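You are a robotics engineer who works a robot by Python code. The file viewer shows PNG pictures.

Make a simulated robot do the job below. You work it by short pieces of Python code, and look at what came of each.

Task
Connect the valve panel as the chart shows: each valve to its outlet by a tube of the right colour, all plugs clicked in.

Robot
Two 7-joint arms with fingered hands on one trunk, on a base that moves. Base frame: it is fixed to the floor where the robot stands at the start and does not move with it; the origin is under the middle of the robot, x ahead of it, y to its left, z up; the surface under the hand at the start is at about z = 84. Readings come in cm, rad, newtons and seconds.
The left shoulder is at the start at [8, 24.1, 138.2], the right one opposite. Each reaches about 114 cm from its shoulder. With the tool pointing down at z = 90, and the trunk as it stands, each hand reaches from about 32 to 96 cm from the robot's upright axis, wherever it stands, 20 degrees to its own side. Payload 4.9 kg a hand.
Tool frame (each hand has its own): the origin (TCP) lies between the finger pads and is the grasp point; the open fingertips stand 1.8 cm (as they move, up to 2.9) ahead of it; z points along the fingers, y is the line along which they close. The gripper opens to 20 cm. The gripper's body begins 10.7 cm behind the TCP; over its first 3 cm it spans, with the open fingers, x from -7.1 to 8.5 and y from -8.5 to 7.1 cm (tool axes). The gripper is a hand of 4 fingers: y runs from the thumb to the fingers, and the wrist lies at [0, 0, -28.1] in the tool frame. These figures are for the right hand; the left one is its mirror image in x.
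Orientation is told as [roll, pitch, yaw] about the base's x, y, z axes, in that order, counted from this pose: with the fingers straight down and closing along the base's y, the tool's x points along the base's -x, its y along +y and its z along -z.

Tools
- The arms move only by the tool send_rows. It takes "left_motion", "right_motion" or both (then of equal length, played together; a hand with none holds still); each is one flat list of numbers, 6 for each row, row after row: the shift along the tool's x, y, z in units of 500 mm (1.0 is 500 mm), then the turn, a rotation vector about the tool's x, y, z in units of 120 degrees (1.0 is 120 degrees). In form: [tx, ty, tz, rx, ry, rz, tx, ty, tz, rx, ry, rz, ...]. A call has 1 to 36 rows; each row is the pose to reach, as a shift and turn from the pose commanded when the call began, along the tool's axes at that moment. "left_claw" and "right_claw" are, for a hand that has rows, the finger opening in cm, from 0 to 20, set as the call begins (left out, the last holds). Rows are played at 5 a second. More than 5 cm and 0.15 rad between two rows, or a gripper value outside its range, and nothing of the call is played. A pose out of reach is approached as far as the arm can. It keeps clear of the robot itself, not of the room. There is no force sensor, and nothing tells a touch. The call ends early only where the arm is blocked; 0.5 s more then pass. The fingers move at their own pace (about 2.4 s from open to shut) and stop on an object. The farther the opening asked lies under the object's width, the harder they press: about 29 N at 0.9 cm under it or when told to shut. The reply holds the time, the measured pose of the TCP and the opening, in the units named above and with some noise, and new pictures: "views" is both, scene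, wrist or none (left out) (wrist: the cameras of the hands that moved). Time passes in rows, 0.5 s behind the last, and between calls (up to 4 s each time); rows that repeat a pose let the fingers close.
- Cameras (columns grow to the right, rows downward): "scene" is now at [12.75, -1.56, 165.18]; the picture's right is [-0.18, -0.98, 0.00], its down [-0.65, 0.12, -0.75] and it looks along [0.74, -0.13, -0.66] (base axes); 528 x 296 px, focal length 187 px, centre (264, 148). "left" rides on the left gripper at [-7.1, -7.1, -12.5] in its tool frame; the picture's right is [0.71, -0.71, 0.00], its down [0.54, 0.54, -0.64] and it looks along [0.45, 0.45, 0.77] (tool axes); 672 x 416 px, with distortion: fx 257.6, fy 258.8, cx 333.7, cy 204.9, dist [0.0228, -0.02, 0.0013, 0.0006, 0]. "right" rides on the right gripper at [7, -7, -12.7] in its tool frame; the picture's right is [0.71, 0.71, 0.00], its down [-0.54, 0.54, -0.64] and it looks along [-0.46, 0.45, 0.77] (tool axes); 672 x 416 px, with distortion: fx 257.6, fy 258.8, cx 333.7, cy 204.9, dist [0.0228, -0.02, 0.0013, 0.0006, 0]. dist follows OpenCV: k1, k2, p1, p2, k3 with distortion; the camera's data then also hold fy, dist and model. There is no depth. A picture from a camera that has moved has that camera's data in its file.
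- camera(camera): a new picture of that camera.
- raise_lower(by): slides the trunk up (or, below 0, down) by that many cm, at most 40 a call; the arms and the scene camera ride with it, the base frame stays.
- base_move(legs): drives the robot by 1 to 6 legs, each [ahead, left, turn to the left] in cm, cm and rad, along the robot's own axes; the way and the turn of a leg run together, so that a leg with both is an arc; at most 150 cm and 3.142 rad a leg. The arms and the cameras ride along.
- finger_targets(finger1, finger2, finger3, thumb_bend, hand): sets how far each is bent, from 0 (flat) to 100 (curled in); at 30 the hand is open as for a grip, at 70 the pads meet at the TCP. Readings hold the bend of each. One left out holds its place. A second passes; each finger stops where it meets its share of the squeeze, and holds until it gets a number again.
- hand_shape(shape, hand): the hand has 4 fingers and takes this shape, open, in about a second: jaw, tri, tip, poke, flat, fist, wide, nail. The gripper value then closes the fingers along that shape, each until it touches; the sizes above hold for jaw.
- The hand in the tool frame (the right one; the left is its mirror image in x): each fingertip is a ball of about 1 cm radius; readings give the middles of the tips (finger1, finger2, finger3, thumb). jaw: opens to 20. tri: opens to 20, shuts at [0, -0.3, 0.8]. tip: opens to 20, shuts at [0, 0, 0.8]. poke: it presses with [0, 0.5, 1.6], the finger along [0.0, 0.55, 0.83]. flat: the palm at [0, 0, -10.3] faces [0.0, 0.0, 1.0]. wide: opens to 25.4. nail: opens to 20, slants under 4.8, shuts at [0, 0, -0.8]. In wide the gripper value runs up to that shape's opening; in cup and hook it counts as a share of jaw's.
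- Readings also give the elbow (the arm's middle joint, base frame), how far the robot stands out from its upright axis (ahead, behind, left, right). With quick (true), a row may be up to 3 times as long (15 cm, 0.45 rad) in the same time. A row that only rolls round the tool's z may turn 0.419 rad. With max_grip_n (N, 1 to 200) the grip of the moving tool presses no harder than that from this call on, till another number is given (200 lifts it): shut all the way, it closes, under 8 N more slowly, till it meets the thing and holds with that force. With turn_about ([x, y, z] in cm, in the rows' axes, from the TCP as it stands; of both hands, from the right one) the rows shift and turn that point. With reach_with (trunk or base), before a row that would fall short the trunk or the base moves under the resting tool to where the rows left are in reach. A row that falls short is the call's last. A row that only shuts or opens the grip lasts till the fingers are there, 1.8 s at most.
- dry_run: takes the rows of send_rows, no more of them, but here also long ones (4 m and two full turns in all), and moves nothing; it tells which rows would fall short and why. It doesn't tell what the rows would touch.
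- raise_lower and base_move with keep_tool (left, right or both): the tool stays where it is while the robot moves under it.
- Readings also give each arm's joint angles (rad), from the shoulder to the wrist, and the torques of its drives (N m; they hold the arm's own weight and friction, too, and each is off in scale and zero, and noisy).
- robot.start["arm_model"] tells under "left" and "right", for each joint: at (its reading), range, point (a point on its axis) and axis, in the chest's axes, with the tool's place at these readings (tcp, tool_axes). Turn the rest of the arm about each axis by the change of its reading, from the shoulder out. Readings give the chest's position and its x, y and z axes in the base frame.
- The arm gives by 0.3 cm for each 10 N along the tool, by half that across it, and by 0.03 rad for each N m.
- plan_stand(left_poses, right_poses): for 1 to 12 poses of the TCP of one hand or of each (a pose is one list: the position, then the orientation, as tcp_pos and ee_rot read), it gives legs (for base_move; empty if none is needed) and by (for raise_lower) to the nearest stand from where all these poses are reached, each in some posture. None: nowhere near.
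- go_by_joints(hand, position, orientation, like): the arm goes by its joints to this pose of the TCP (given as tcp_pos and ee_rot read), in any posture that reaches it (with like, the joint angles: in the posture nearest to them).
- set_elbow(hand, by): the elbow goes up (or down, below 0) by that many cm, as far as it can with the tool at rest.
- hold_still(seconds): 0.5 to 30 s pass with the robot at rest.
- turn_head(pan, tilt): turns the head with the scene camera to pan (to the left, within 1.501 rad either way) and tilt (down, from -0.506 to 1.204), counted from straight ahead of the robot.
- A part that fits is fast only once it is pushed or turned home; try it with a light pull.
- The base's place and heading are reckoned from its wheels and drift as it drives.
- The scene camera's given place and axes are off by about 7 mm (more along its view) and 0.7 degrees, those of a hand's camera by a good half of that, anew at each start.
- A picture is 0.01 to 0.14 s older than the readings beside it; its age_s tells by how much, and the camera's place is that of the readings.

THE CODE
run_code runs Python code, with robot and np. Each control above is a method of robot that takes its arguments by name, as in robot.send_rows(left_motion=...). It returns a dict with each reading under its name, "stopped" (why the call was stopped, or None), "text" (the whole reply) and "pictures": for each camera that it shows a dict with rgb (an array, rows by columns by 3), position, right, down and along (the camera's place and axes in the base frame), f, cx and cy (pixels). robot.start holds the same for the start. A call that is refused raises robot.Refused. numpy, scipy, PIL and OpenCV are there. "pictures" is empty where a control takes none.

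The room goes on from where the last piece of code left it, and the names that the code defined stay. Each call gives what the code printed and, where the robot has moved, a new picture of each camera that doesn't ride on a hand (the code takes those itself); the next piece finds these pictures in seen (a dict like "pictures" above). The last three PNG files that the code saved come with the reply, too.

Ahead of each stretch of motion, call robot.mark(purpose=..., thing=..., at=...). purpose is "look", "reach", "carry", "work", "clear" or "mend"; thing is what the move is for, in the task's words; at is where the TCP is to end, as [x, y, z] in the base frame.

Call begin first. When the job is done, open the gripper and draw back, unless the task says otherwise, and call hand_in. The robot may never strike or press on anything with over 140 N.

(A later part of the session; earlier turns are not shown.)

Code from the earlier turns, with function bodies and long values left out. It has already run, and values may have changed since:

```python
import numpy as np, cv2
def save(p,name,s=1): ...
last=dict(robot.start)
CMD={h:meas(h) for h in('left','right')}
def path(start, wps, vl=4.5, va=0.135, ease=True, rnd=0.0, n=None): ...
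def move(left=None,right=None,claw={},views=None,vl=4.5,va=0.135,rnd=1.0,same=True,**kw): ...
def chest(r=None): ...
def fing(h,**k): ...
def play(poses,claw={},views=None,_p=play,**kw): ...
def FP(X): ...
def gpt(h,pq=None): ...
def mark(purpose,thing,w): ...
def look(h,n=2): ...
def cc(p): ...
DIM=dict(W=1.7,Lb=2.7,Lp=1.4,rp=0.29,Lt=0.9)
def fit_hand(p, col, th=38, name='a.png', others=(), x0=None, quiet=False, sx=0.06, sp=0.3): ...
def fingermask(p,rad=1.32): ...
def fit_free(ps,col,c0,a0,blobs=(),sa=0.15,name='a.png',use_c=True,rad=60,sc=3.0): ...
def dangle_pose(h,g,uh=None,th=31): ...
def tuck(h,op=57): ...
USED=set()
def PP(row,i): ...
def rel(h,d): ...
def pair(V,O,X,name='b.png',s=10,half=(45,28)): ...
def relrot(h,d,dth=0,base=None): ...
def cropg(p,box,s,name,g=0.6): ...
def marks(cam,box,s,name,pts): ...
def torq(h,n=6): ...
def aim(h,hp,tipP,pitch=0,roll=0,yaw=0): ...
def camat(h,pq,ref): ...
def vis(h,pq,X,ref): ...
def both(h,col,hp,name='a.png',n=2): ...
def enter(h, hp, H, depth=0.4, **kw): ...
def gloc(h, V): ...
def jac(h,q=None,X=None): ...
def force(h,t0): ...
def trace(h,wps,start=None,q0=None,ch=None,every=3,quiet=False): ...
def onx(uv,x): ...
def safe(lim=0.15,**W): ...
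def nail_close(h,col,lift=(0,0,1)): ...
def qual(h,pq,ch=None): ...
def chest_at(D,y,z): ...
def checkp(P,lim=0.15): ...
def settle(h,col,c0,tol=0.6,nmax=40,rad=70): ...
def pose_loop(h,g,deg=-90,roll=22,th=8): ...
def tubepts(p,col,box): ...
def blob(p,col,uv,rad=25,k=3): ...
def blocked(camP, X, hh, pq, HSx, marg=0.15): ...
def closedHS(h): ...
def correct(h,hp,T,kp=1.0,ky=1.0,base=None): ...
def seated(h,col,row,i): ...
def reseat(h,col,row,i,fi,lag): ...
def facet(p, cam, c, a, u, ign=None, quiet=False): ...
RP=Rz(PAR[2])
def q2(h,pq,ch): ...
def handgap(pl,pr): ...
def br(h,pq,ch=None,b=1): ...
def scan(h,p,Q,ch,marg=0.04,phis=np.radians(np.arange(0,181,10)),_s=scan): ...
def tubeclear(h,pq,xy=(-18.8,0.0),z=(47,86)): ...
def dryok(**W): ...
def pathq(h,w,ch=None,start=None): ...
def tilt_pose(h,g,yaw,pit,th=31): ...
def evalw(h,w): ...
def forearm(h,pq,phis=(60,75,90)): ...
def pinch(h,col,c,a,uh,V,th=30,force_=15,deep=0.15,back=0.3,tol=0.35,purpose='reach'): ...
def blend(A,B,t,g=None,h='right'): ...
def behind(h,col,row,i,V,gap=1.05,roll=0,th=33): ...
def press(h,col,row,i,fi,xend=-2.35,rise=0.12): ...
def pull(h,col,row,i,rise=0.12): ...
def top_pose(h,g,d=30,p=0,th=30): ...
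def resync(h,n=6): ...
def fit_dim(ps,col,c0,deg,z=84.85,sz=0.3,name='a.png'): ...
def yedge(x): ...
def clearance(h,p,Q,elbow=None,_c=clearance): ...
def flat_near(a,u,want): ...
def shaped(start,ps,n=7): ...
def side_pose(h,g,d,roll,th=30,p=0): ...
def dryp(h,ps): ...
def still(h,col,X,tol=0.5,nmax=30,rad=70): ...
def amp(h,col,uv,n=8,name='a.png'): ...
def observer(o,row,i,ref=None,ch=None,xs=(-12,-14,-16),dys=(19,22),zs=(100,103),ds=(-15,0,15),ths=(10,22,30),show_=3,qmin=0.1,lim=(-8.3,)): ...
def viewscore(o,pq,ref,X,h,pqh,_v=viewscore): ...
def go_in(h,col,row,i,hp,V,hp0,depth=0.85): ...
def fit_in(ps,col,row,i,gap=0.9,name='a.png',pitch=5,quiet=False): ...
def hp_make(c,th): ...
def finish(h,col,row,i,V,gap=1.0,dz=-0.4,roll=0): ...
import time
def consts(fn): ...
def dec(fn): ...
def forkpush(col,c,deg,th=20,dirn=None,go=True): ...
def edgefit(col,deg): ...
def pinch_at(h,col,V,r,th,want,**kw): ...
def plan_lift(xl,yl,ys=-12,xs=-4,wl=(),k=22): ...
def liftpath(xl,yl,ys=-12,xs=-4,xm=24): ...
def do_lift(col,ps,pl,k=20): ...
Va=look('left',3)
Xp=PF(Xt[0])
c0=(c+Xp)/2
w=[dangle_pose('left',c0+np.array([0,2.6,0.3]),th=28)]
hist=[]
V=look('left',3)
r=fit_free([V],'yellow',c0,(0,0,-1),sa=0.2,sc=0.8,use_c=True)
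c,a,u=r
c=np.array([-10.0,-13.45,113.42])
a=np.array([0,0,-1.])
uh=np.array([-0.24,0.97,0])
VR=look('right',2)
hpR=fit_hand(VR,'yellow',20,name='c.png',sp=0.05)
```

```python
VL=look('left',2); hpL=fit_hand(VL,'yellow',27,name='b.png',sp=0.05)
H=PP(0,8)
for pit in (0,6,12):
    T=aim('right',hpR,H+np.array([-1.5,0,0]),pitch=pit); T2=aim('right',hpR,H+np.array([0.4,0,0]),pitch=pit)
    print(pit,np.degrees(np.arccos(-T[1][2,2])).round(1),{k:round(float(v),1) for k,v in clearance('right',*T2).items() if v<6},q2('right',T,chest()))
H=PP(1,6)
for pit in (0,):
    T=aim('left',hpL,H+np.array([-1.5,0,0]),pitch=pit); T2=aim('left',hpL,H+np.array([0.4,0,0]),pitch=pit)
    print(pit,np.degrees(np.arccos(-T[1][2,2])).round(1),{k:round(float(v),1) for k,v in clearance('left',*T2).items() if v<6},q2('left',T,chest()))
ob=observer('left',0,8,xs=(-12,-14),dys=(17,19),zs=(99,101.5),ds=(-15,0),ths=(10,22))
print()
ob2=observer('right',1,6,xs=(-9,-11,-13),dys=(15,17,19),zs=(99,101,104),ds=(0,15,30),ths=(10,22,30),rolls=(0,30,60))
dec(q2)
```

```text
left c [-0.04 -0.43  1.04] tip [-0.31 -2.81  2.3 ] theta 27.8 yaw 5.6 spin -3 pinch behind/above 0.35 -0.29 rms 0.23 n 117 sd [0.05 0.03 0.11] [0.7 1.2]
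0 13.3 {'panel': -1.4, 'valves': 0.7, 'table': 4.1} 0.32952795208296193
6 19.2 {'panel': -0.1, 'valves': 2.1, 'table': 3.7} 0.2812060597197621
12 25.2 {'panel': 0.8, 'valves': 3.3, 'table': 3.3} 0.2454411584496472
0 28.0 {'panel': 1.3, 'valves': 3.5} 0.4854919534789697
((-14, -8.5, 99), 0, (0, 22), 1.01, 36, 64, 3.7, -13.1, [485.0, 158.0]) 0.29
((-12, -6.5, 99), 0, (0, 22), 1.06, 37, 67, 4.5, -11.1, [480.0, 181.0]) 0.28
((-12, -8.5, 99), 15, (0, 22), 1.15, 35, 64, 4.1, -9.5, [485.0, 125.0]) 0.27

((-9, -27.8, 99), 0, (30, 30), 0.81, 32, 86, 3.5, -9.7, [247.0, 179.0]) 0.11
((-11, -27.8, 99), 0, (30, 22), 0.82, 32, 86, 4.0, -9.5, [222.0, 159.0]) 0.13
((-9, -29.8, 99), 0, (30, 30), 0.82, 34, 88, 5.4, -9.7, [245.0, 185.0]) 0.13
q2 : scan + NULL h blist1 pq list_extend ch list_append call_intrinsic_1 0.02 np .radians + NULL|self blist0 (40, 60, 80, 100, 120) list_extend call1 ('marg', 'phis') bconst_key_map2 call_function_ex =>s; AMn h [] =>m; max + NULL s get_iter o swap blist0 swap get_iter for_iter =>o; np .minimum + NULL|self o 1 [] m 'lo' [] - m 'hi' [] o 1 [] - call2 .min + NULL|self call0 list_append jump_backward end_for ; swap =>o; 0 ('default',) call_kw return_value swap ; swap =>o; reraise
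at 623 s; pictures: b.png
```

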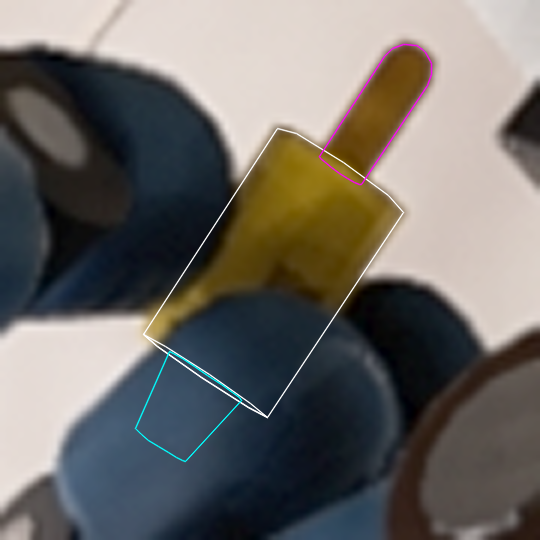

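```python
def plan_carry(TR,TL,mid_r=None,delay=0.25,vl=3.6):
    A=CMD['right']; gR=gpt('right',TR); g0=gpt('right',A)
    if mid_r is None:
        mid_r=[(0.35,(-7,0.45*g0[1]+0.55*gR[1]-4,143)),(0.8,(min(-10,gR[0]),gR[1]-2,113))]
    wr=[blend(A,TR,t,g=np.array(g,float)) for t,g in mid_r]
    wr+=[(TR[0]+RP@np.array([-3,0,2.5]),TR[1]),TR]
    pr=path(A,wr,vl,0.12,rnd=2.0)
    N=len(pr); n0=int(delay*N)
    B=CMD['left']; gl=gpt('left',B); gL=gpt('left',TL)
    wl=[blend(B,TL,0.6,g=np.array([min(gl[0],gL[0])-1.5,0.3*gl[1]+0.7*gL[1]+1,0.5*(gl[2]+gL[2])+2]),h='left'),TL]
    nl=max(N-n0,len(path(B,wl,vl,0.12,rnd=2.0)))
    pl=[B]*n0+path(B,wl,rnd=2.0,n=nl)
    if len(pl)>N:
        pr=path(A,wr,vl,0.12,rnd=2.0,n=len(pl))
    ok=checkp({'left':pl,'right':pr})
    print(ok,dryp('right',pr),dryp('left',pl))
    return pr,pl,ok
H=PP(0,8)
TR=aim('right',hpR,H+np.array([-1.6,0,0]),pitch=13)
TL=side_pose('left',(-14,-8.5,99),0,0,22)
pr,pl,ok=plan_carry(TR,TL)
print(len(pr),len(pl))
```

```text
left 25 rows {} unreach []
right 25 rows {'panel': 2.9, 'valves': 5.5, 'table': 3.3} unreach [14, 16, 18, 20]
hands gap 2.7 max grip dist 46.4
right hand would fall short: row 15, 16, 17, 18, 19, 20, 21, 22 (row 15: joint 4 at its end (1 is at the shoulder); short by 0.7 cm and 0.017 rad; another posture of the arm reaches the last pose; with reach_with the robot looks for a place from which the rows are in reach)
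right fingertips at the last pose, as now bent (base frame): [[55.7, 5.6, 88.3], [56.6, 7.0, 90.9], [58.2, 7.4, 88.3], [53.7,
False False True
25 25
at 623 s; pictures: scene
```

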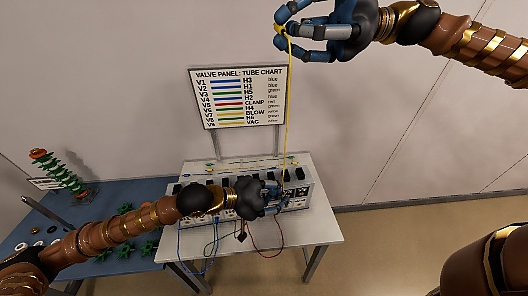

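```python
def try_mids(TR,cands):
    A=CMD['right']; ch=chest(); res=[]
    for mid in cands:
        wr=[blend(A,TR,t,g=np.array(g,float)) for t,g in mid]+[TR]
        pr=path(A,wr,3.6,0.12,rnd=2.0)
        qs=[q2('right',x,ch) for x in pr[::2]]
        cl=min(min(clearance('right',*x)[k] for k in('panel','valves')) for x in pr)
        print(mid,len(pr),round(min(qs),2),round(cl,1))
gR=gpt('right',TR); print(gR)
try_mids(TR,[[(0.2,(-6,-24,138)),(0.5,(-7,-29,110)),(0.85,(-6.5,-27,93))],
 [(0.15,(-6,-24,138)),(0.4,(-7,-29,110)),(0.8,(-6.5,-27,92))],
 [(0.25,(-5,-26,138)),(0.6,(-6,-32,110)),(0.9,(-6,-27,92))]])
```

```text
[ -4.55 -25.46  88.53]
[(0.2, (-6, -24, 138)), (0.5, (-7, -29, 110)), (0.85, (-6.5, -27, 93))] 23 0.18 2.9
[(0.15, (-6, -24, 138)), (0.4, (-7, -29, 110)), (0.8, (-6.5, -27, 92))] 25 0.14 2.9
[(0.25, (-5, -26, 138)), (0.6, (-6, -32, 110)), (0.9, (-6, -27, 92))] 23 0.16 2.9
at 623 s; pictures: none, as the robot has not moved
```

```python
def plan_carry(TR,TL,mid_r,delay=0.25,vl=3.6,wl=None):
    A=CMD['right']
    wr=[blend(A,TR,t,g=np.array(g,float)) for t,g in mid_r]+[TR]
    pr=path(A,wr,vl,0.12,rnd=2.0)
    N=len(pr); n0=int(delay*N)
    B=CMD['left']; gl=gpt('left',B); gL=gpt('left',TL)
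    if wl is None: wl=[blend(B,TL,0.6,g=np.array([min(gl[0],gL[0])-1.0,0.3*gl[1]+0.7*gL[1]+1,0.5*(gl[2]+gL[2])+2]),h='left')]
    wl=list(wl)+[TL]
    nl=max(N-n0,len(path(B,wl,vl,0.12,rnd=2.0)))
    pl=[B]*n0+path(B,wl,rnd=2.0,n=nl)
    if len(pl)>N: pr=path(A,wr,vl,0.12,rnd=2.0,n=len(pl))
    ok=checkp({'left':pl,'right':pr})
    ok2=dryp('right',pr) and dryp('left',pl)
    print(ok,ok2)
    return pr,pl,ok and ok2
TL=side_pose('left',(-14,-7.5,99),0,0,22)
pr,pl,ok=plan_carry(TR,TL,[(0.2,(-6,-24,138)),(0.5,(-7,-29,110)),(0.85,(-6.5,-27,93))])
if ok:
    mark('carry','yellow tube, plug to BLOW',pr)
    play({'left':pl,'right':pr})
    hp,V,O=both('right','yellow',hpR)
    save(V,'r.png',1.5); save(O,'l.png',1.5)
    print(hp)
```

```text
left 25 rows {} unreach []
right 25 rows {'panel': 2.9, 'valves': 5.5, 'table': 3.3} unreach []
hands gap 4.4 max grip dist 46.3
True True
right tip [ -1.74 -25.86  89.04] yaw -5.3 pitch 14.7 | tool tip [-0.08 -2.9   1.67] theta 11.2 behind 0.30 rms 0.33 [102, 30]
{'c': array([ 0.14, -0.26,  1.15]), 'a': array([-0.08, -0.98,  0.19]), 'u': array([ 0.46, -0.21, -0.86]), 'tip': array([-0.08, -2.9 ,  1.67]), 'tipP': array([ -1.74, -25.86,  89.04]), 'aP': array([ 0.96, -0.09,  0.25]), 'tool': (array([56.74,  7.1 , 89.27]), array([[-0.84, -0.48,  0.27],
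       [-0.55,  0.76, -0.35],
       [-0.04, -0.44, -0.9 ]]))}
at 629 s; pictures: scene, a.png, r.png, l.png
```

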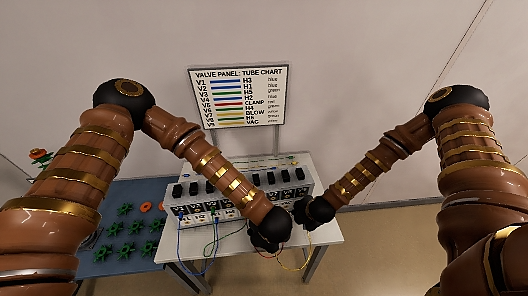

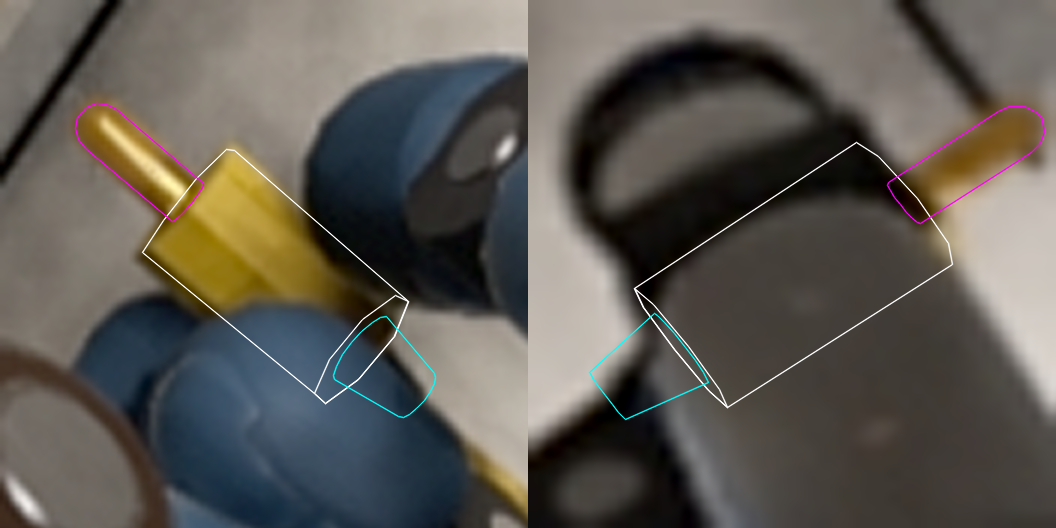

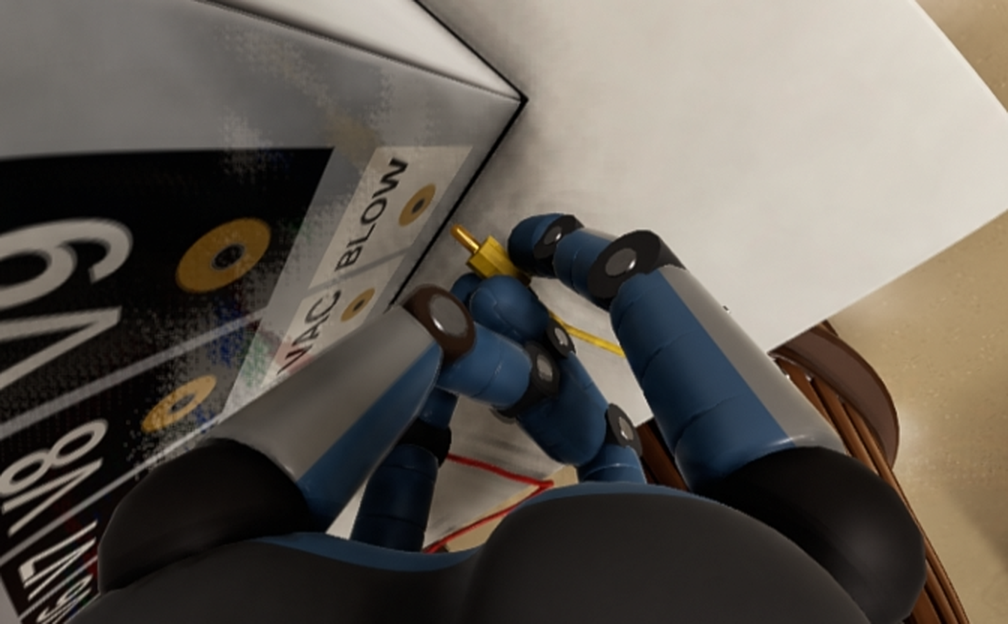

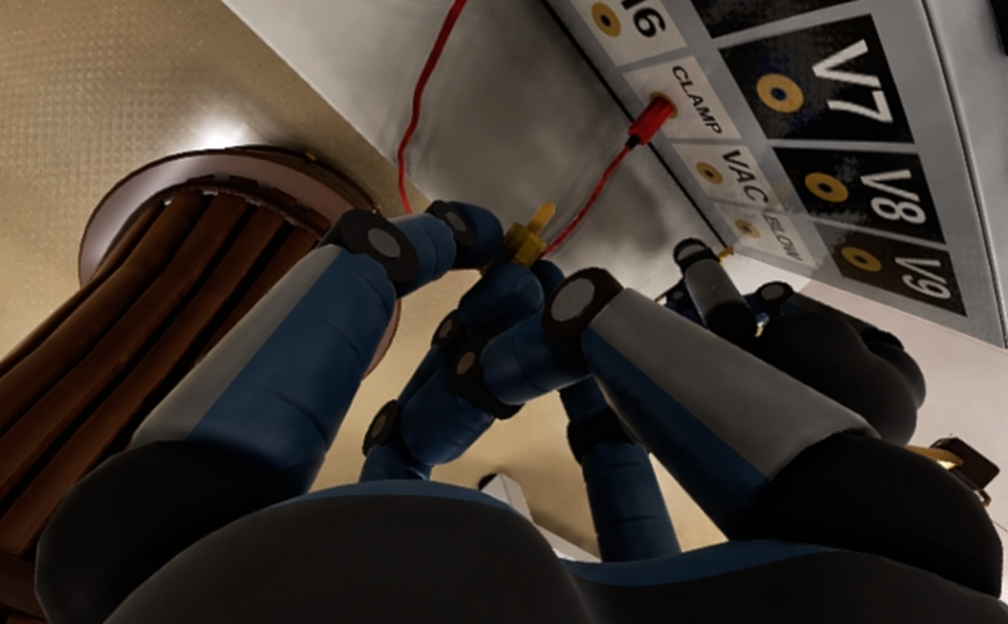

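```python
dec(go_in)
for kp in (0.2,0.35,0.5):
    T=correct('right',hp,H+np.array([0.6,0,0]),kp=kp,ky=1.2)
    print(kp,{k:round(float(v),2) for k,v in clearance('right',*T).items() if v<6})
```

```text
go_in : PP + NULL row, i call2 =>H, h; 'left' bool(==) if_false 'right' jump_forward 'left' =>oh; fit2 + NULL V None col, hp0 None True ('name', 'quiet') call_kw =>hm, hm; 'tipP' [] hp 'tipP' [] - 1 None binary_slice =>d; np .linalg .norm + NULL|self d call1 0.45 bool(<) if_true  'fits differ' call0 raise_varargs 0.8 hp 'tipP' [] * 0.2 hm 'tipP' [] * + =>T, H; T - =>e, hp; 'aP' [] =>a; np .array + NULL|self 0 a 1 [] a 2 [] blist3 call1 3.0 * =>off; rel + NULL h max + NULL e 0 [] 0.6 - e 0 [] 0.3 * call2 e 1 [] e 2 [] blist3 call2 rel + NULL h, e 0 [] 0.15 + e 1 [] e 2 [] blist3 call2 rel + NULL h np .array + NULL|self e 0 [] 0.4 + e 1 [] e 2 [] blist3 call1 off 0.85 * + call2 rel + NULL h np .array + NULL|self e 0 [] depth + e 1 [] e 2 [] blist3 call1 off + blist0 (0, 0, 0.12) list_extend + call2 blist4 =>w; safe + NULL (0.1,) bmap0 h w bmap1 dict_merge call_function_ex ; mark + NULL 'work' col ' tube, plug into its port' + w call3 ; move + NULL () bmap0 h w bmap1 dict_merge 0.42 0.5 ('vl', 'rnd') bconst_key_map2 dict_merge call_function_ex ; look + NULL h call1 =>V; look + NULL oh call1 =>O; fit_in + NULL V O blist2 col, row i 0.9 1 ('gap', 'pitch') call_kw =>fi; pair + NULL V O H blist0 (-1.5, 0, 0) list_extend + call3 ; print + NULL last h '_fingertips' + [] gpt + NULL h call1 gpt + NULL h CMD h [] call2 call3 ; fi V O btuple3 return_value
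0.2 {'panel': 0.27, 'valves': 2.59, 'table': 3.44}
0.35 {'panel': -0.06, 'valves': 2.14, 'table': 3.56}
0.5 {'panel': -0.58, 'valves': 1.62, 'table': 3.69}
at 629 s; pictures: none, as the robot has not moved
```

```python
T=correct('right',hp,H+np.array([-0.8,0,0]),kp=0.0,ky=1.2)
safe(right=[T])
mark('carry','yellow tube, plug to BLOW',[T])
move(right=[T],vl=0.8)
hp0=hp
hp,V,O=both('right','yellow',hp0)
print(H, clearance('right',*rel('right',(0.8+0.75,0,0.85))))
```

```text
right 1 rows {'panel': 2.0, 'valves': 4.5, 'table': 3.3} unreach [] end [ 50 120]
hands gap 5.5 max grip dist 23.2
right tip [ -0.65 -25.63  88.94] yaw 1.5 pitch 12.3 | tool tip [-0.12 -2.86  1.82] theta 13.9 behind 0.29 rms 0.35 [104, 43]
[  0.   -25.55  89.02] {'panel': np.float64(0.4324873190016445), 'valves': np.float64(2.9940073647421257), 'table': np.float64(4.1294117352072846), 'wall': np.float64(39.54514593894894), 'chart': np.float64(42.9543832341526), 'posts': np.float64(37.721235560175316), 'pole': np.float64(85.92459811310879)}
at 631 s; pictures: scene, a.png
```

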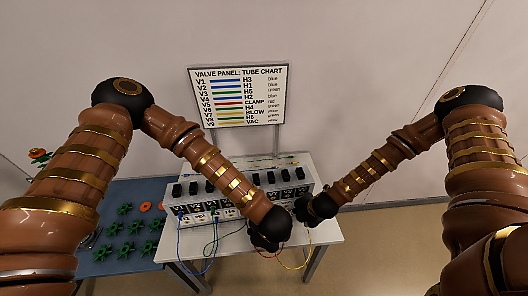

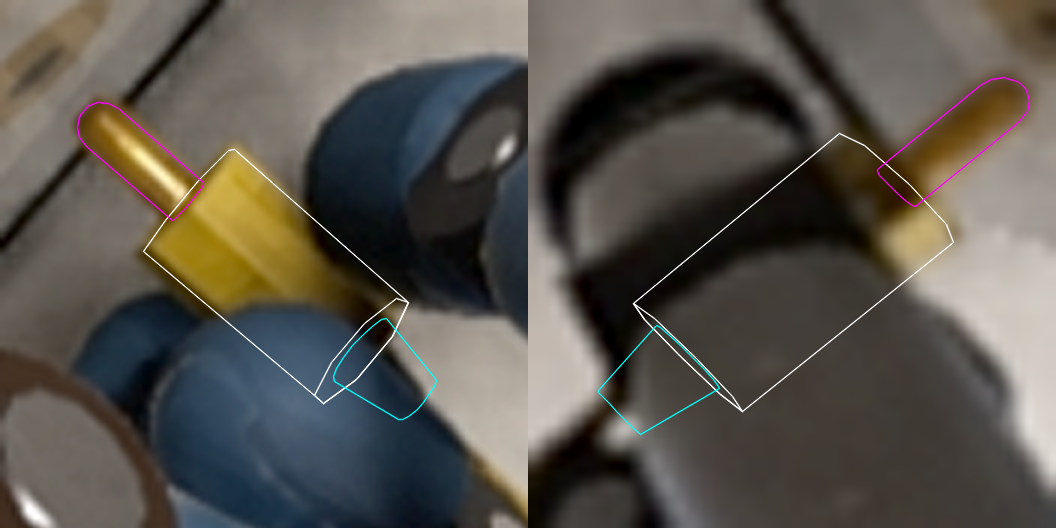

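```python
fi,V,O=go_in('right','yellow',0,8,hp,V,hp0)
print(fi)
for fn in (behind,finish): dec(fn)
```

```text
right tip [ -0.61 -25.52  88.73] yaw 2.4 pitch 11.2 | tool tip [-0.23 -2.79  2.03] theta 14.9 behind 0.29 rms 0.36 [104]
right 1 rows {'panel': 0.6, 'valves': 3.1, 'table': 4.2} unreach [] end [ 30 120]
hands gap 5.7 max grip dist 23.4
right off by [-0.2  -0.04  0.23] [ 0.  0. -0.]
gap 1.11 yaw -0.2 pitch -0.1 rear [ -3.61 -25.54  89.03] grip pt [ -2.43 -25.47  89.5 ] rms 0.11 [15, 0] shift [0.06 0.03 0.02]
[[1.59, 0.26, 1.07], [-0.01, -0.49, -1.51], [-1.34, 0.19, 1.04], [0.0, 3.28, -5.38]] [ -2.35 -25.52  89.63] [ -2.24 -25.34  89.4 ]
{'gap': np.float64(1.1140091965151953), 'c': array([ -2.36, -25.55,  89.03]), 'a': array([ 1., -0., -0.]), 'rear': array([ -3.61, -25.54,  89.03]), 'tool': (array([58.22,  5.37, 90.22]), array([[-0.77, -0.56,  0.31],
       [-0.64,  0.7 , -0.32],
       [-0.04, -0.44, -0.9 ]])), 'gp': array([ -2.43, -25.47,  89.5 ]), 'rms': np.float64(0.10917607390077008)}
behind : PP + NULL row, i call2 =>H, h; 'left' bool(==) if_false 'right' jump_forward 'left' =>oh; gloc + NULL h, V call2 =>g; 0.5 gpt + NULL h call1 g - PF + NULL V 'tool' [] 0 [] V 'tool' [] 1 [] GO h [] @ + call1 + g - * =>off; pose + NULL h, H gap 2.5 + 0.92 + unary_negative 0 dz blist3 + off + 0 roll, th call5 blist1 =>w; safe + NULL () bmap0 h, w bmap1 dict_merge call_function_ex ; mark + NULL 'work' col ' tube, plug in its port' + w call3 ; fing + NULL h 65 65 ('finger1', 'finger3') call_kw ; move + NULL () bmap0 h, w bmap1 dict_merge 1.0 0.06 30 ('vl', 'va', 'max_grip_n') bconst_key_map3 dict_merge call_function_ex ; look + NULL h call1 =>V; look + NULL oh call1 =>O; fit_in + NULL V, O blist2 col, row i, gap 3 ('gap', 'pitch') call_kw =>fi; pair + NULL V, O H blist0 (-2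, 0, 0) list_extend + call3 ; fi, V O btuple3 return_value
finish : behind + NULL h, col row, i V, gap dz, roll ('gap', 'dz', 'roll') call_kw unpack_sequence =>fi, V; =>O; shutil .copy + NULL|self 'b.png' 'c.png' call2 ; 0.3 fi 'gap' [] swap copy bool(<) if_false 1.25 bool(<) if_false jump_forward ;  'plug not standing in the port call0 raise_varargs abs + NULL fi 'a' [] 2 [] call1 0.22 bool(<) if_false fi 'rms' [] 0.45 bool(<) if_true  'plug not standing in the port call0 raise_varargs press + NULL h, col row, i fi call5 unpack_sequence =>fi, V; =>O; fi 'gap' [] 0.16 bool(<) if_false pull + NULL h, col row, i call4 unpack_sequence =>fi, V; =>O; fi, V O btuple3 return_value
at 633 s; pictures: scene, a.png, b.png
```

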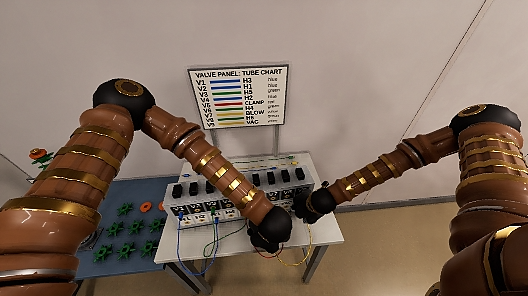

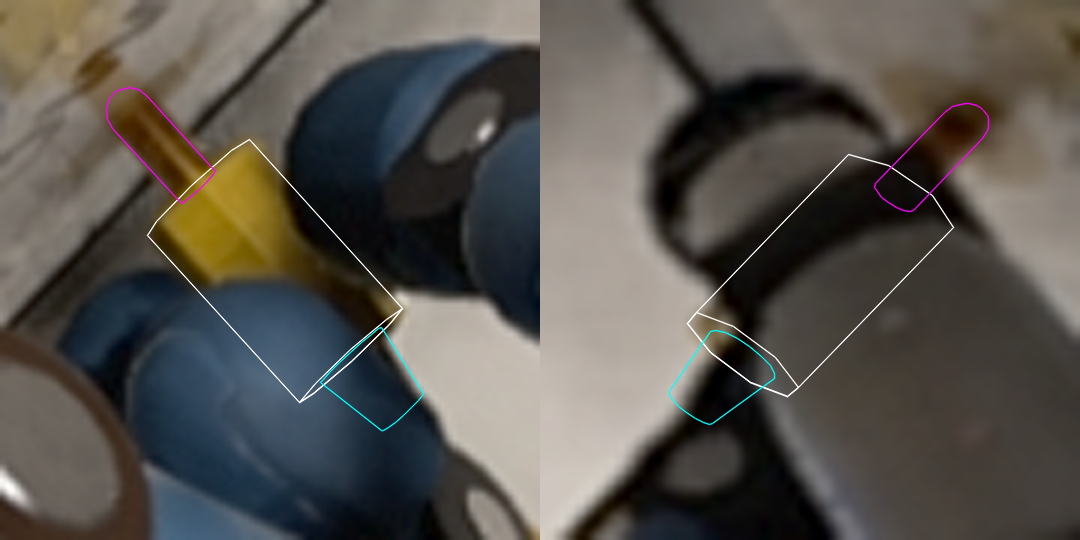

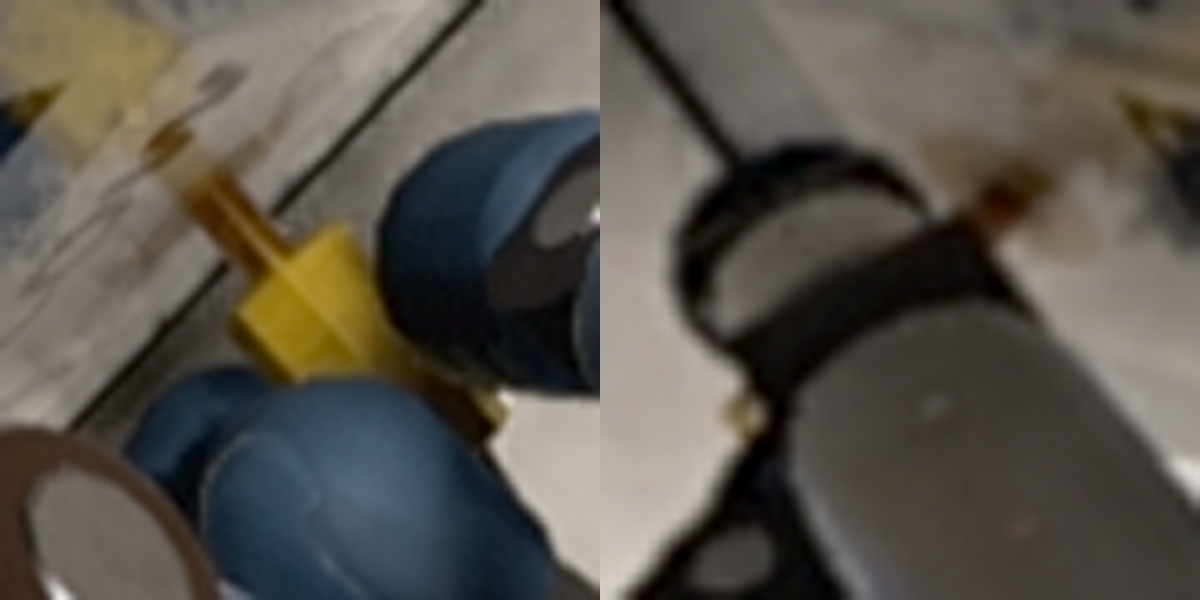

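```python
V=look('right',4); O=look('left',4)
fi=fit_in([V,O],'yellow',0,8,gap=1.0,pitch=1)
pair(V,O,H+np.array([-0.8,0,0]),s=14,half=(36,24))
print(DIM)
```

```text
gap 1.12 yaw -0.1 pitch -0.2 rear [ -3.62 -25.55  89.03] grip pt [ -2.44 -25.47  89.5 ] rms 0.09 [14, 0] shift [0.05 0.03 0.02]
{'W': 1.43, 'Lb': 2.5, 'Lp': 1.45, 'rp': 0.26, 'Lt': 0.85}
at 633 s; pictures: a.png, b.png
```

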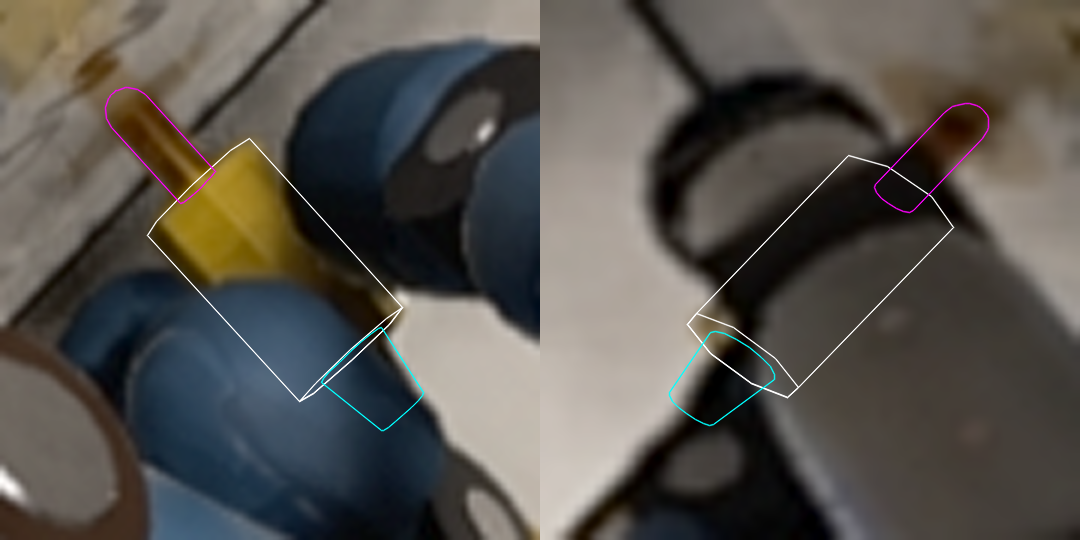

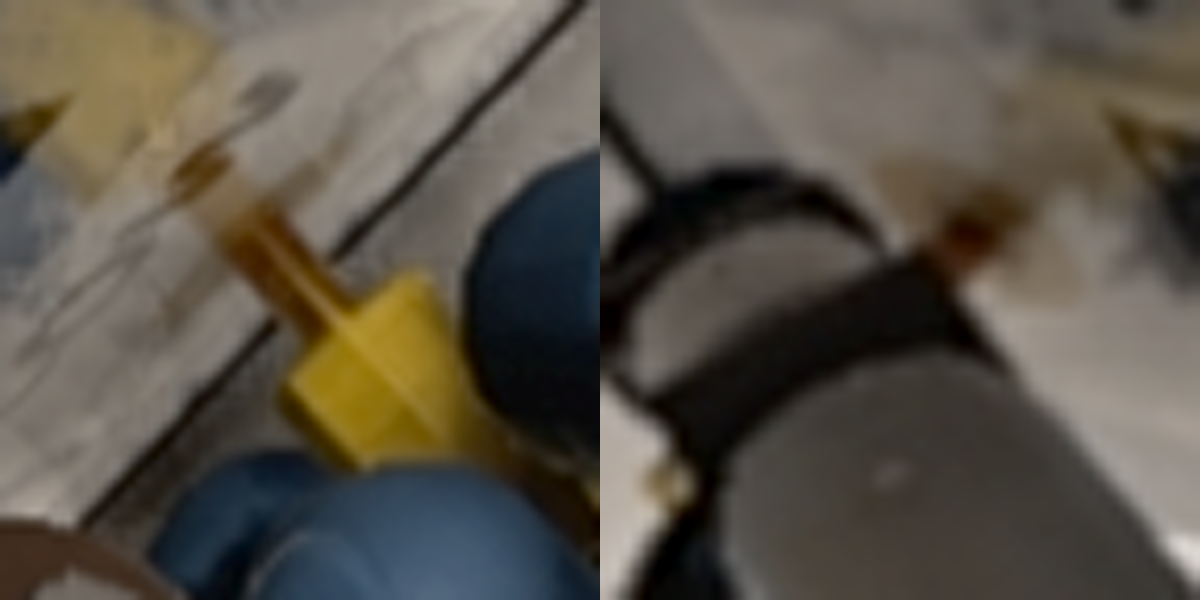

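```python
w=[rel('right',(0.28,0,-0.08))]
safe(0.1,right=w)
move(right=w,vl=0.4)
V=look('right',2); O=look('left',2)
fi=fit_in([V,O],'yellow',0,8,gap=1.0,pitch=1)
pair(V,O,H+np.array([-0.8,0,0]),s=14,half=(36,24))
print(last['right_fingertips'])
```

```text
right 1 rows {'panel': 0.3, 'valves': 2.9, 'table': 4.1} unreach [] end [ 30 120]
hands gap 5.9 max grip dist 23.6
gap 1.10 yaw 0.6 pitch 1.3 rear [ -3.6  -25.6   88.94] grip pt [ -2.12 -25.48  89.45] rms 0.18 [15, 4] shift [0.01 0.1  0.  ]
[[1.59, 0.26, 1.07], [-0.01, -0.49, -1.51], [-1.34, 0.19, 1.04], [0.0, 3.28, -5.38]]
at 634 s; pictures: scene, a.png, b.png
```

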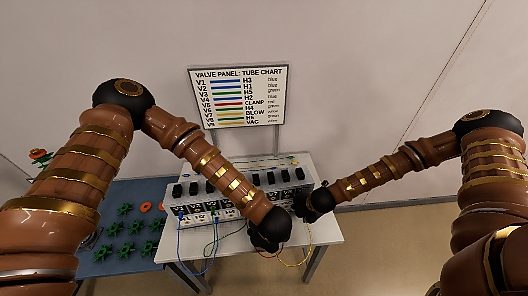

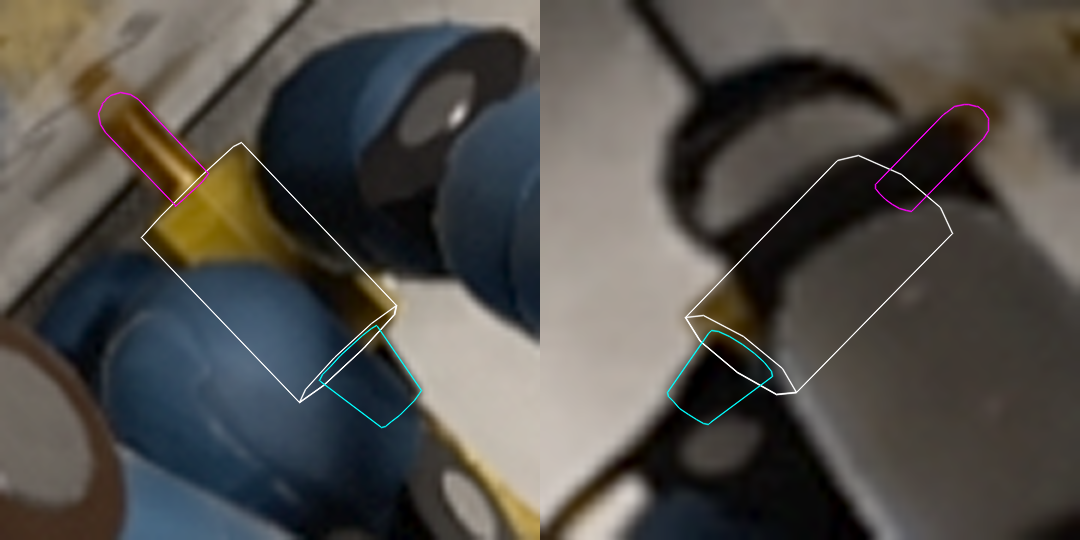

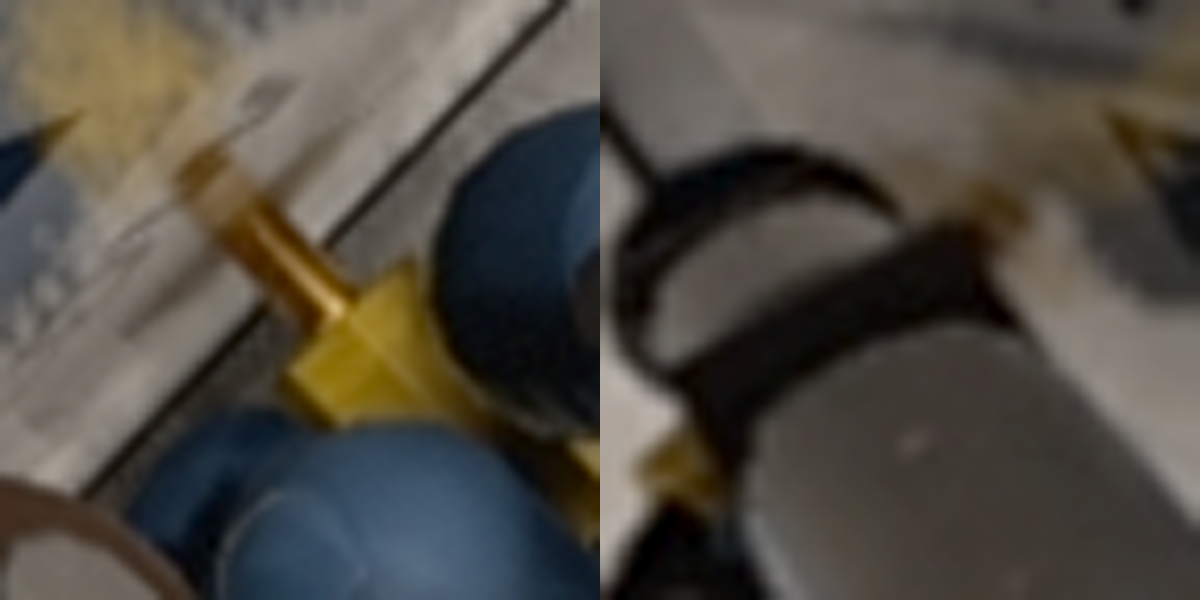

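```python
fi,V,O=finish('right','yellow',0,8,V,gap=1.08,dz=-0.4)
print(USED)
```

```text
right 2 rows {'panel': 1.9, 'valves': 4.8, 'table': 3.5} unreach [] end [ 50 120]
hands gap 4.5 max grip dist 23.2
right [64.0, 80.0, 63.0, 100.0] [[2.4, -0.03, 1.0], [-0.01, -0.49, -1.51], [-2.5, 0.04, 1.12], [0.0, 3.28, -5.38]] 6.01
gap 1.09 yaw 0.7 pitch 5.4 rear [ -3.57 -25.62  88.67] grip pt [ -4.43 -25.54  88.66] rms 0.20 [76, 37] shift [-0.01  0.04  0.01]
right [70.0, 81.0, 70.0, 100.0] [[0.95, 0.04, 0.84], [0.01, -0.55, -1.51], [-0.98, 0.0, 0.82], [0.0, 3.28, -5.38]] 5.49
right off by [-0.55  0.42  0.19] [ 0.01  0.01 -0.  ]
force [15.5  0.1 -0.2] [1.03, 0.19, 0.76] [-0.99, 0.18, 0.71]
gap 0.04 yaw 0.9 pitch 1.3 rear [ -2.54 -25.6   88.98] grip pt [ -3.08 -25.5   89.15] rms 0.22 [56, 37] shift [ 0.01  0.01 -0.  ]
right off by [-0.03 -0.23  0.19] [ 0. -0. -0.]
gap -0.01 yaw 0.5 pitch 1.1 rear [ -2.49 -25.58  88.99] grip pt [ -3.74 -25.65  89.03] rms 0.30 [62, 38] shift [0.04 0.02 0.01]
tips [0.75, -0.64, 0.61] [-1.1, -0.17, 0.9]
{(1, 2), (0, 4), (1, 4), (0, 6), (0, 2), (1, 0), (0, 8)}
at 642 s; pictures: scene, c.png, a.png, b.png
```

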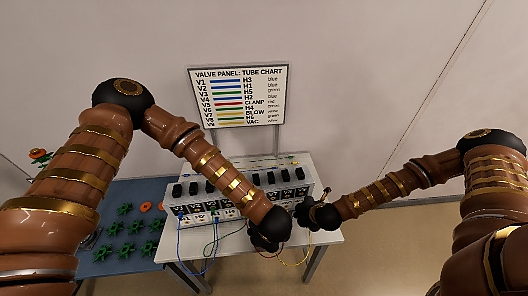

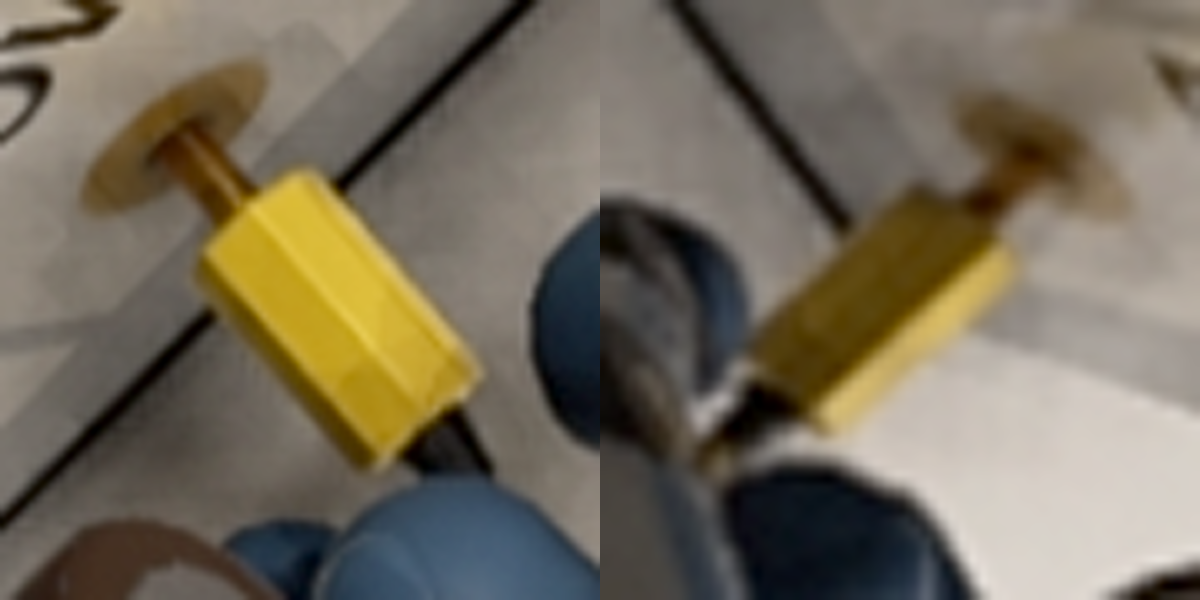

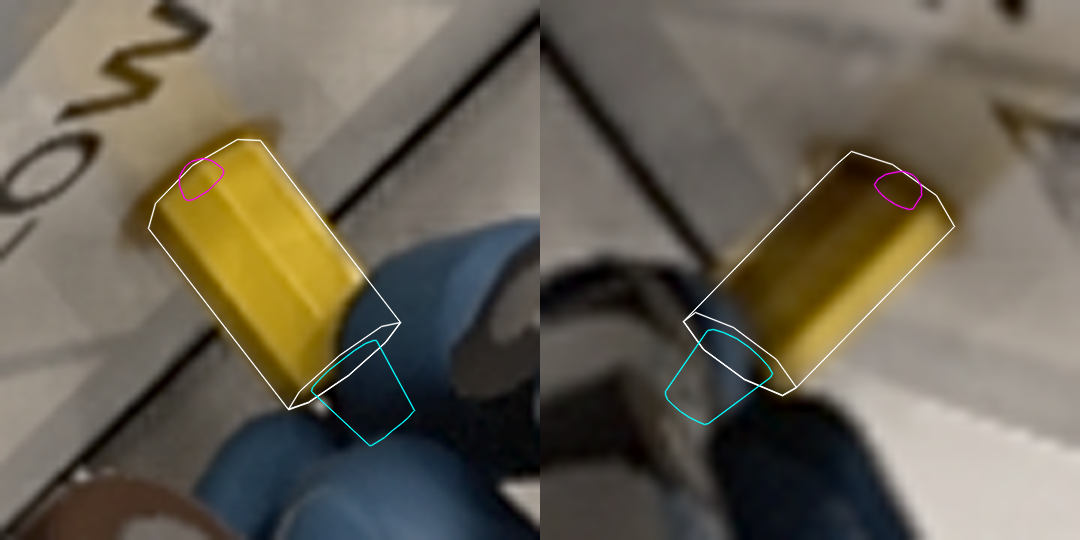

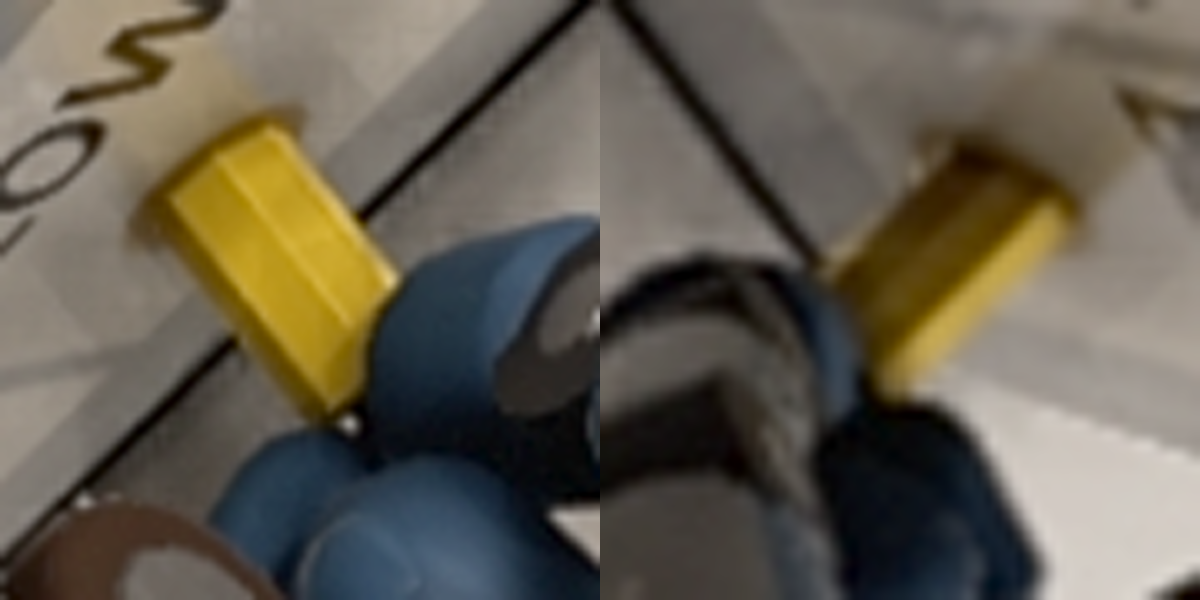

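```python
VL=look('left',2); hpL=fit_hand(VL,'yellow',27,name='b.png',sp=0.05)
H=PP(1,6)
ob2=observer('right',1,6,xs=(-8,-10,-12),dys=(15,17,19),zs=(97,99,101),ds=(0,15),ths=(10,22,30),rolls=(30,45,60),show_=5)
TL=aim('left',hpL,H+np.array([-1.4,0,0]),pitch=3)
print(np.degrees(np.arccos(-TL[1][2,2])).round(1),clearance('left',*aim('left',hpL,H+np.array([0.75,0,0]),pitch=3)))
```

```text
left c [-0.09 -0.51  0.82] tip [-0.29 -2.93  2.  ] theta 25.9 yaw 4.3 spin -4 pinch behind/above 0.35 -0.41 rms 0.27 n 117 sd [0.1  0.06 0.21] [0.9 1.5]
((-10, -27.8, 97), 0, (30, 30), 0.71, 31, 89, 4.1, -10.7, [227.0, 180.0]) 0.11
((-10, -27.8, 97), 0, (30, 22), 0.83, 31, 90, 3.9, -8.5, [213.0, 176.0]) 0.17
((-12, -27.8, 97), 0, (30, 22), 0.72, 31, 89, 4.9, -10.5, [200.0, 162.0]) 0.13
((-10, -27.8, 99), 0, (30, 22), 0.87, 32, 87, 3.8, -8.5, [228.0, 166.0]) 0.14
((-10, -29.8, 97), 0, (30, 30), 0.73, 33, 90, 5.9, -10.7, [225.0, 187.0]) 0.14
29.0 {'panel': np.float64(1.0745579304676198), 'valves': np.float64(3.2745579304676204), 'table': np.float64(11.958264341700286), 'wall': np.float64(41.501000517493445), 'chart': np.float64(39.001000517493445), 'posts': np.float64(38.73204187991455), 'pole': np.float64(71.9660851556473)}
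at 642 s; pictures: b.png
```

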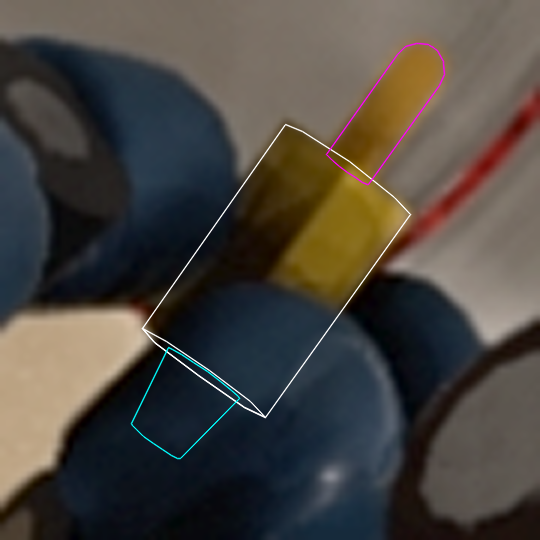

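```python
TO=side_pose('right',(-10,-28.3,97),0,30,22)
wr=[rel('right',(-0.5,0,4)),TO]; wl=[TL]
safe(left=wl,right=wr); assert dryok(left=wl) and dryok(right=wr)
mark('clear','yellow tube, plug in BLOW',wr[:1])
fing('right',finger1=64,finger3=64)
mark('carry','yellow tube, plug to V7',wl)
move(left=wl,right=wr,vl=2.2,va=0.1)
hp,V,O=both('left','yellow',hpL)
save(V,'l.png',1.5); save(O,'r.png',1.5); print(H)
```

```text
left 7 rows {'panel': 3.2, 'valves': 5.4} unreach [] end [ 30 120]
right 7 rows {'panel': 3.1, 'valves': 5.9, 'table': 5.7} unreach [] end [ 90 120]
hands gap 2.5 max grip dist 21.4
right [64.0, 81.0, 64.0, 100.0] [[2.47, -0.02, 0.8], [0.06, -0.63, -1.63], [-2.49, 0.01, 0.77], [0.0, 3.28, -5.38]] 5.89
left tip [ -1.54 -12.69  97.46] yaw 0.4 pitch 5.3 | tool tip [-0.2  -2.89  2.15] theta 23.5 behind 0.38 rms 0.27 [113, 55]
[  0.   -12.77  97.47]
at 645 s; pictures: scene, a.png, l.png, r.png
```

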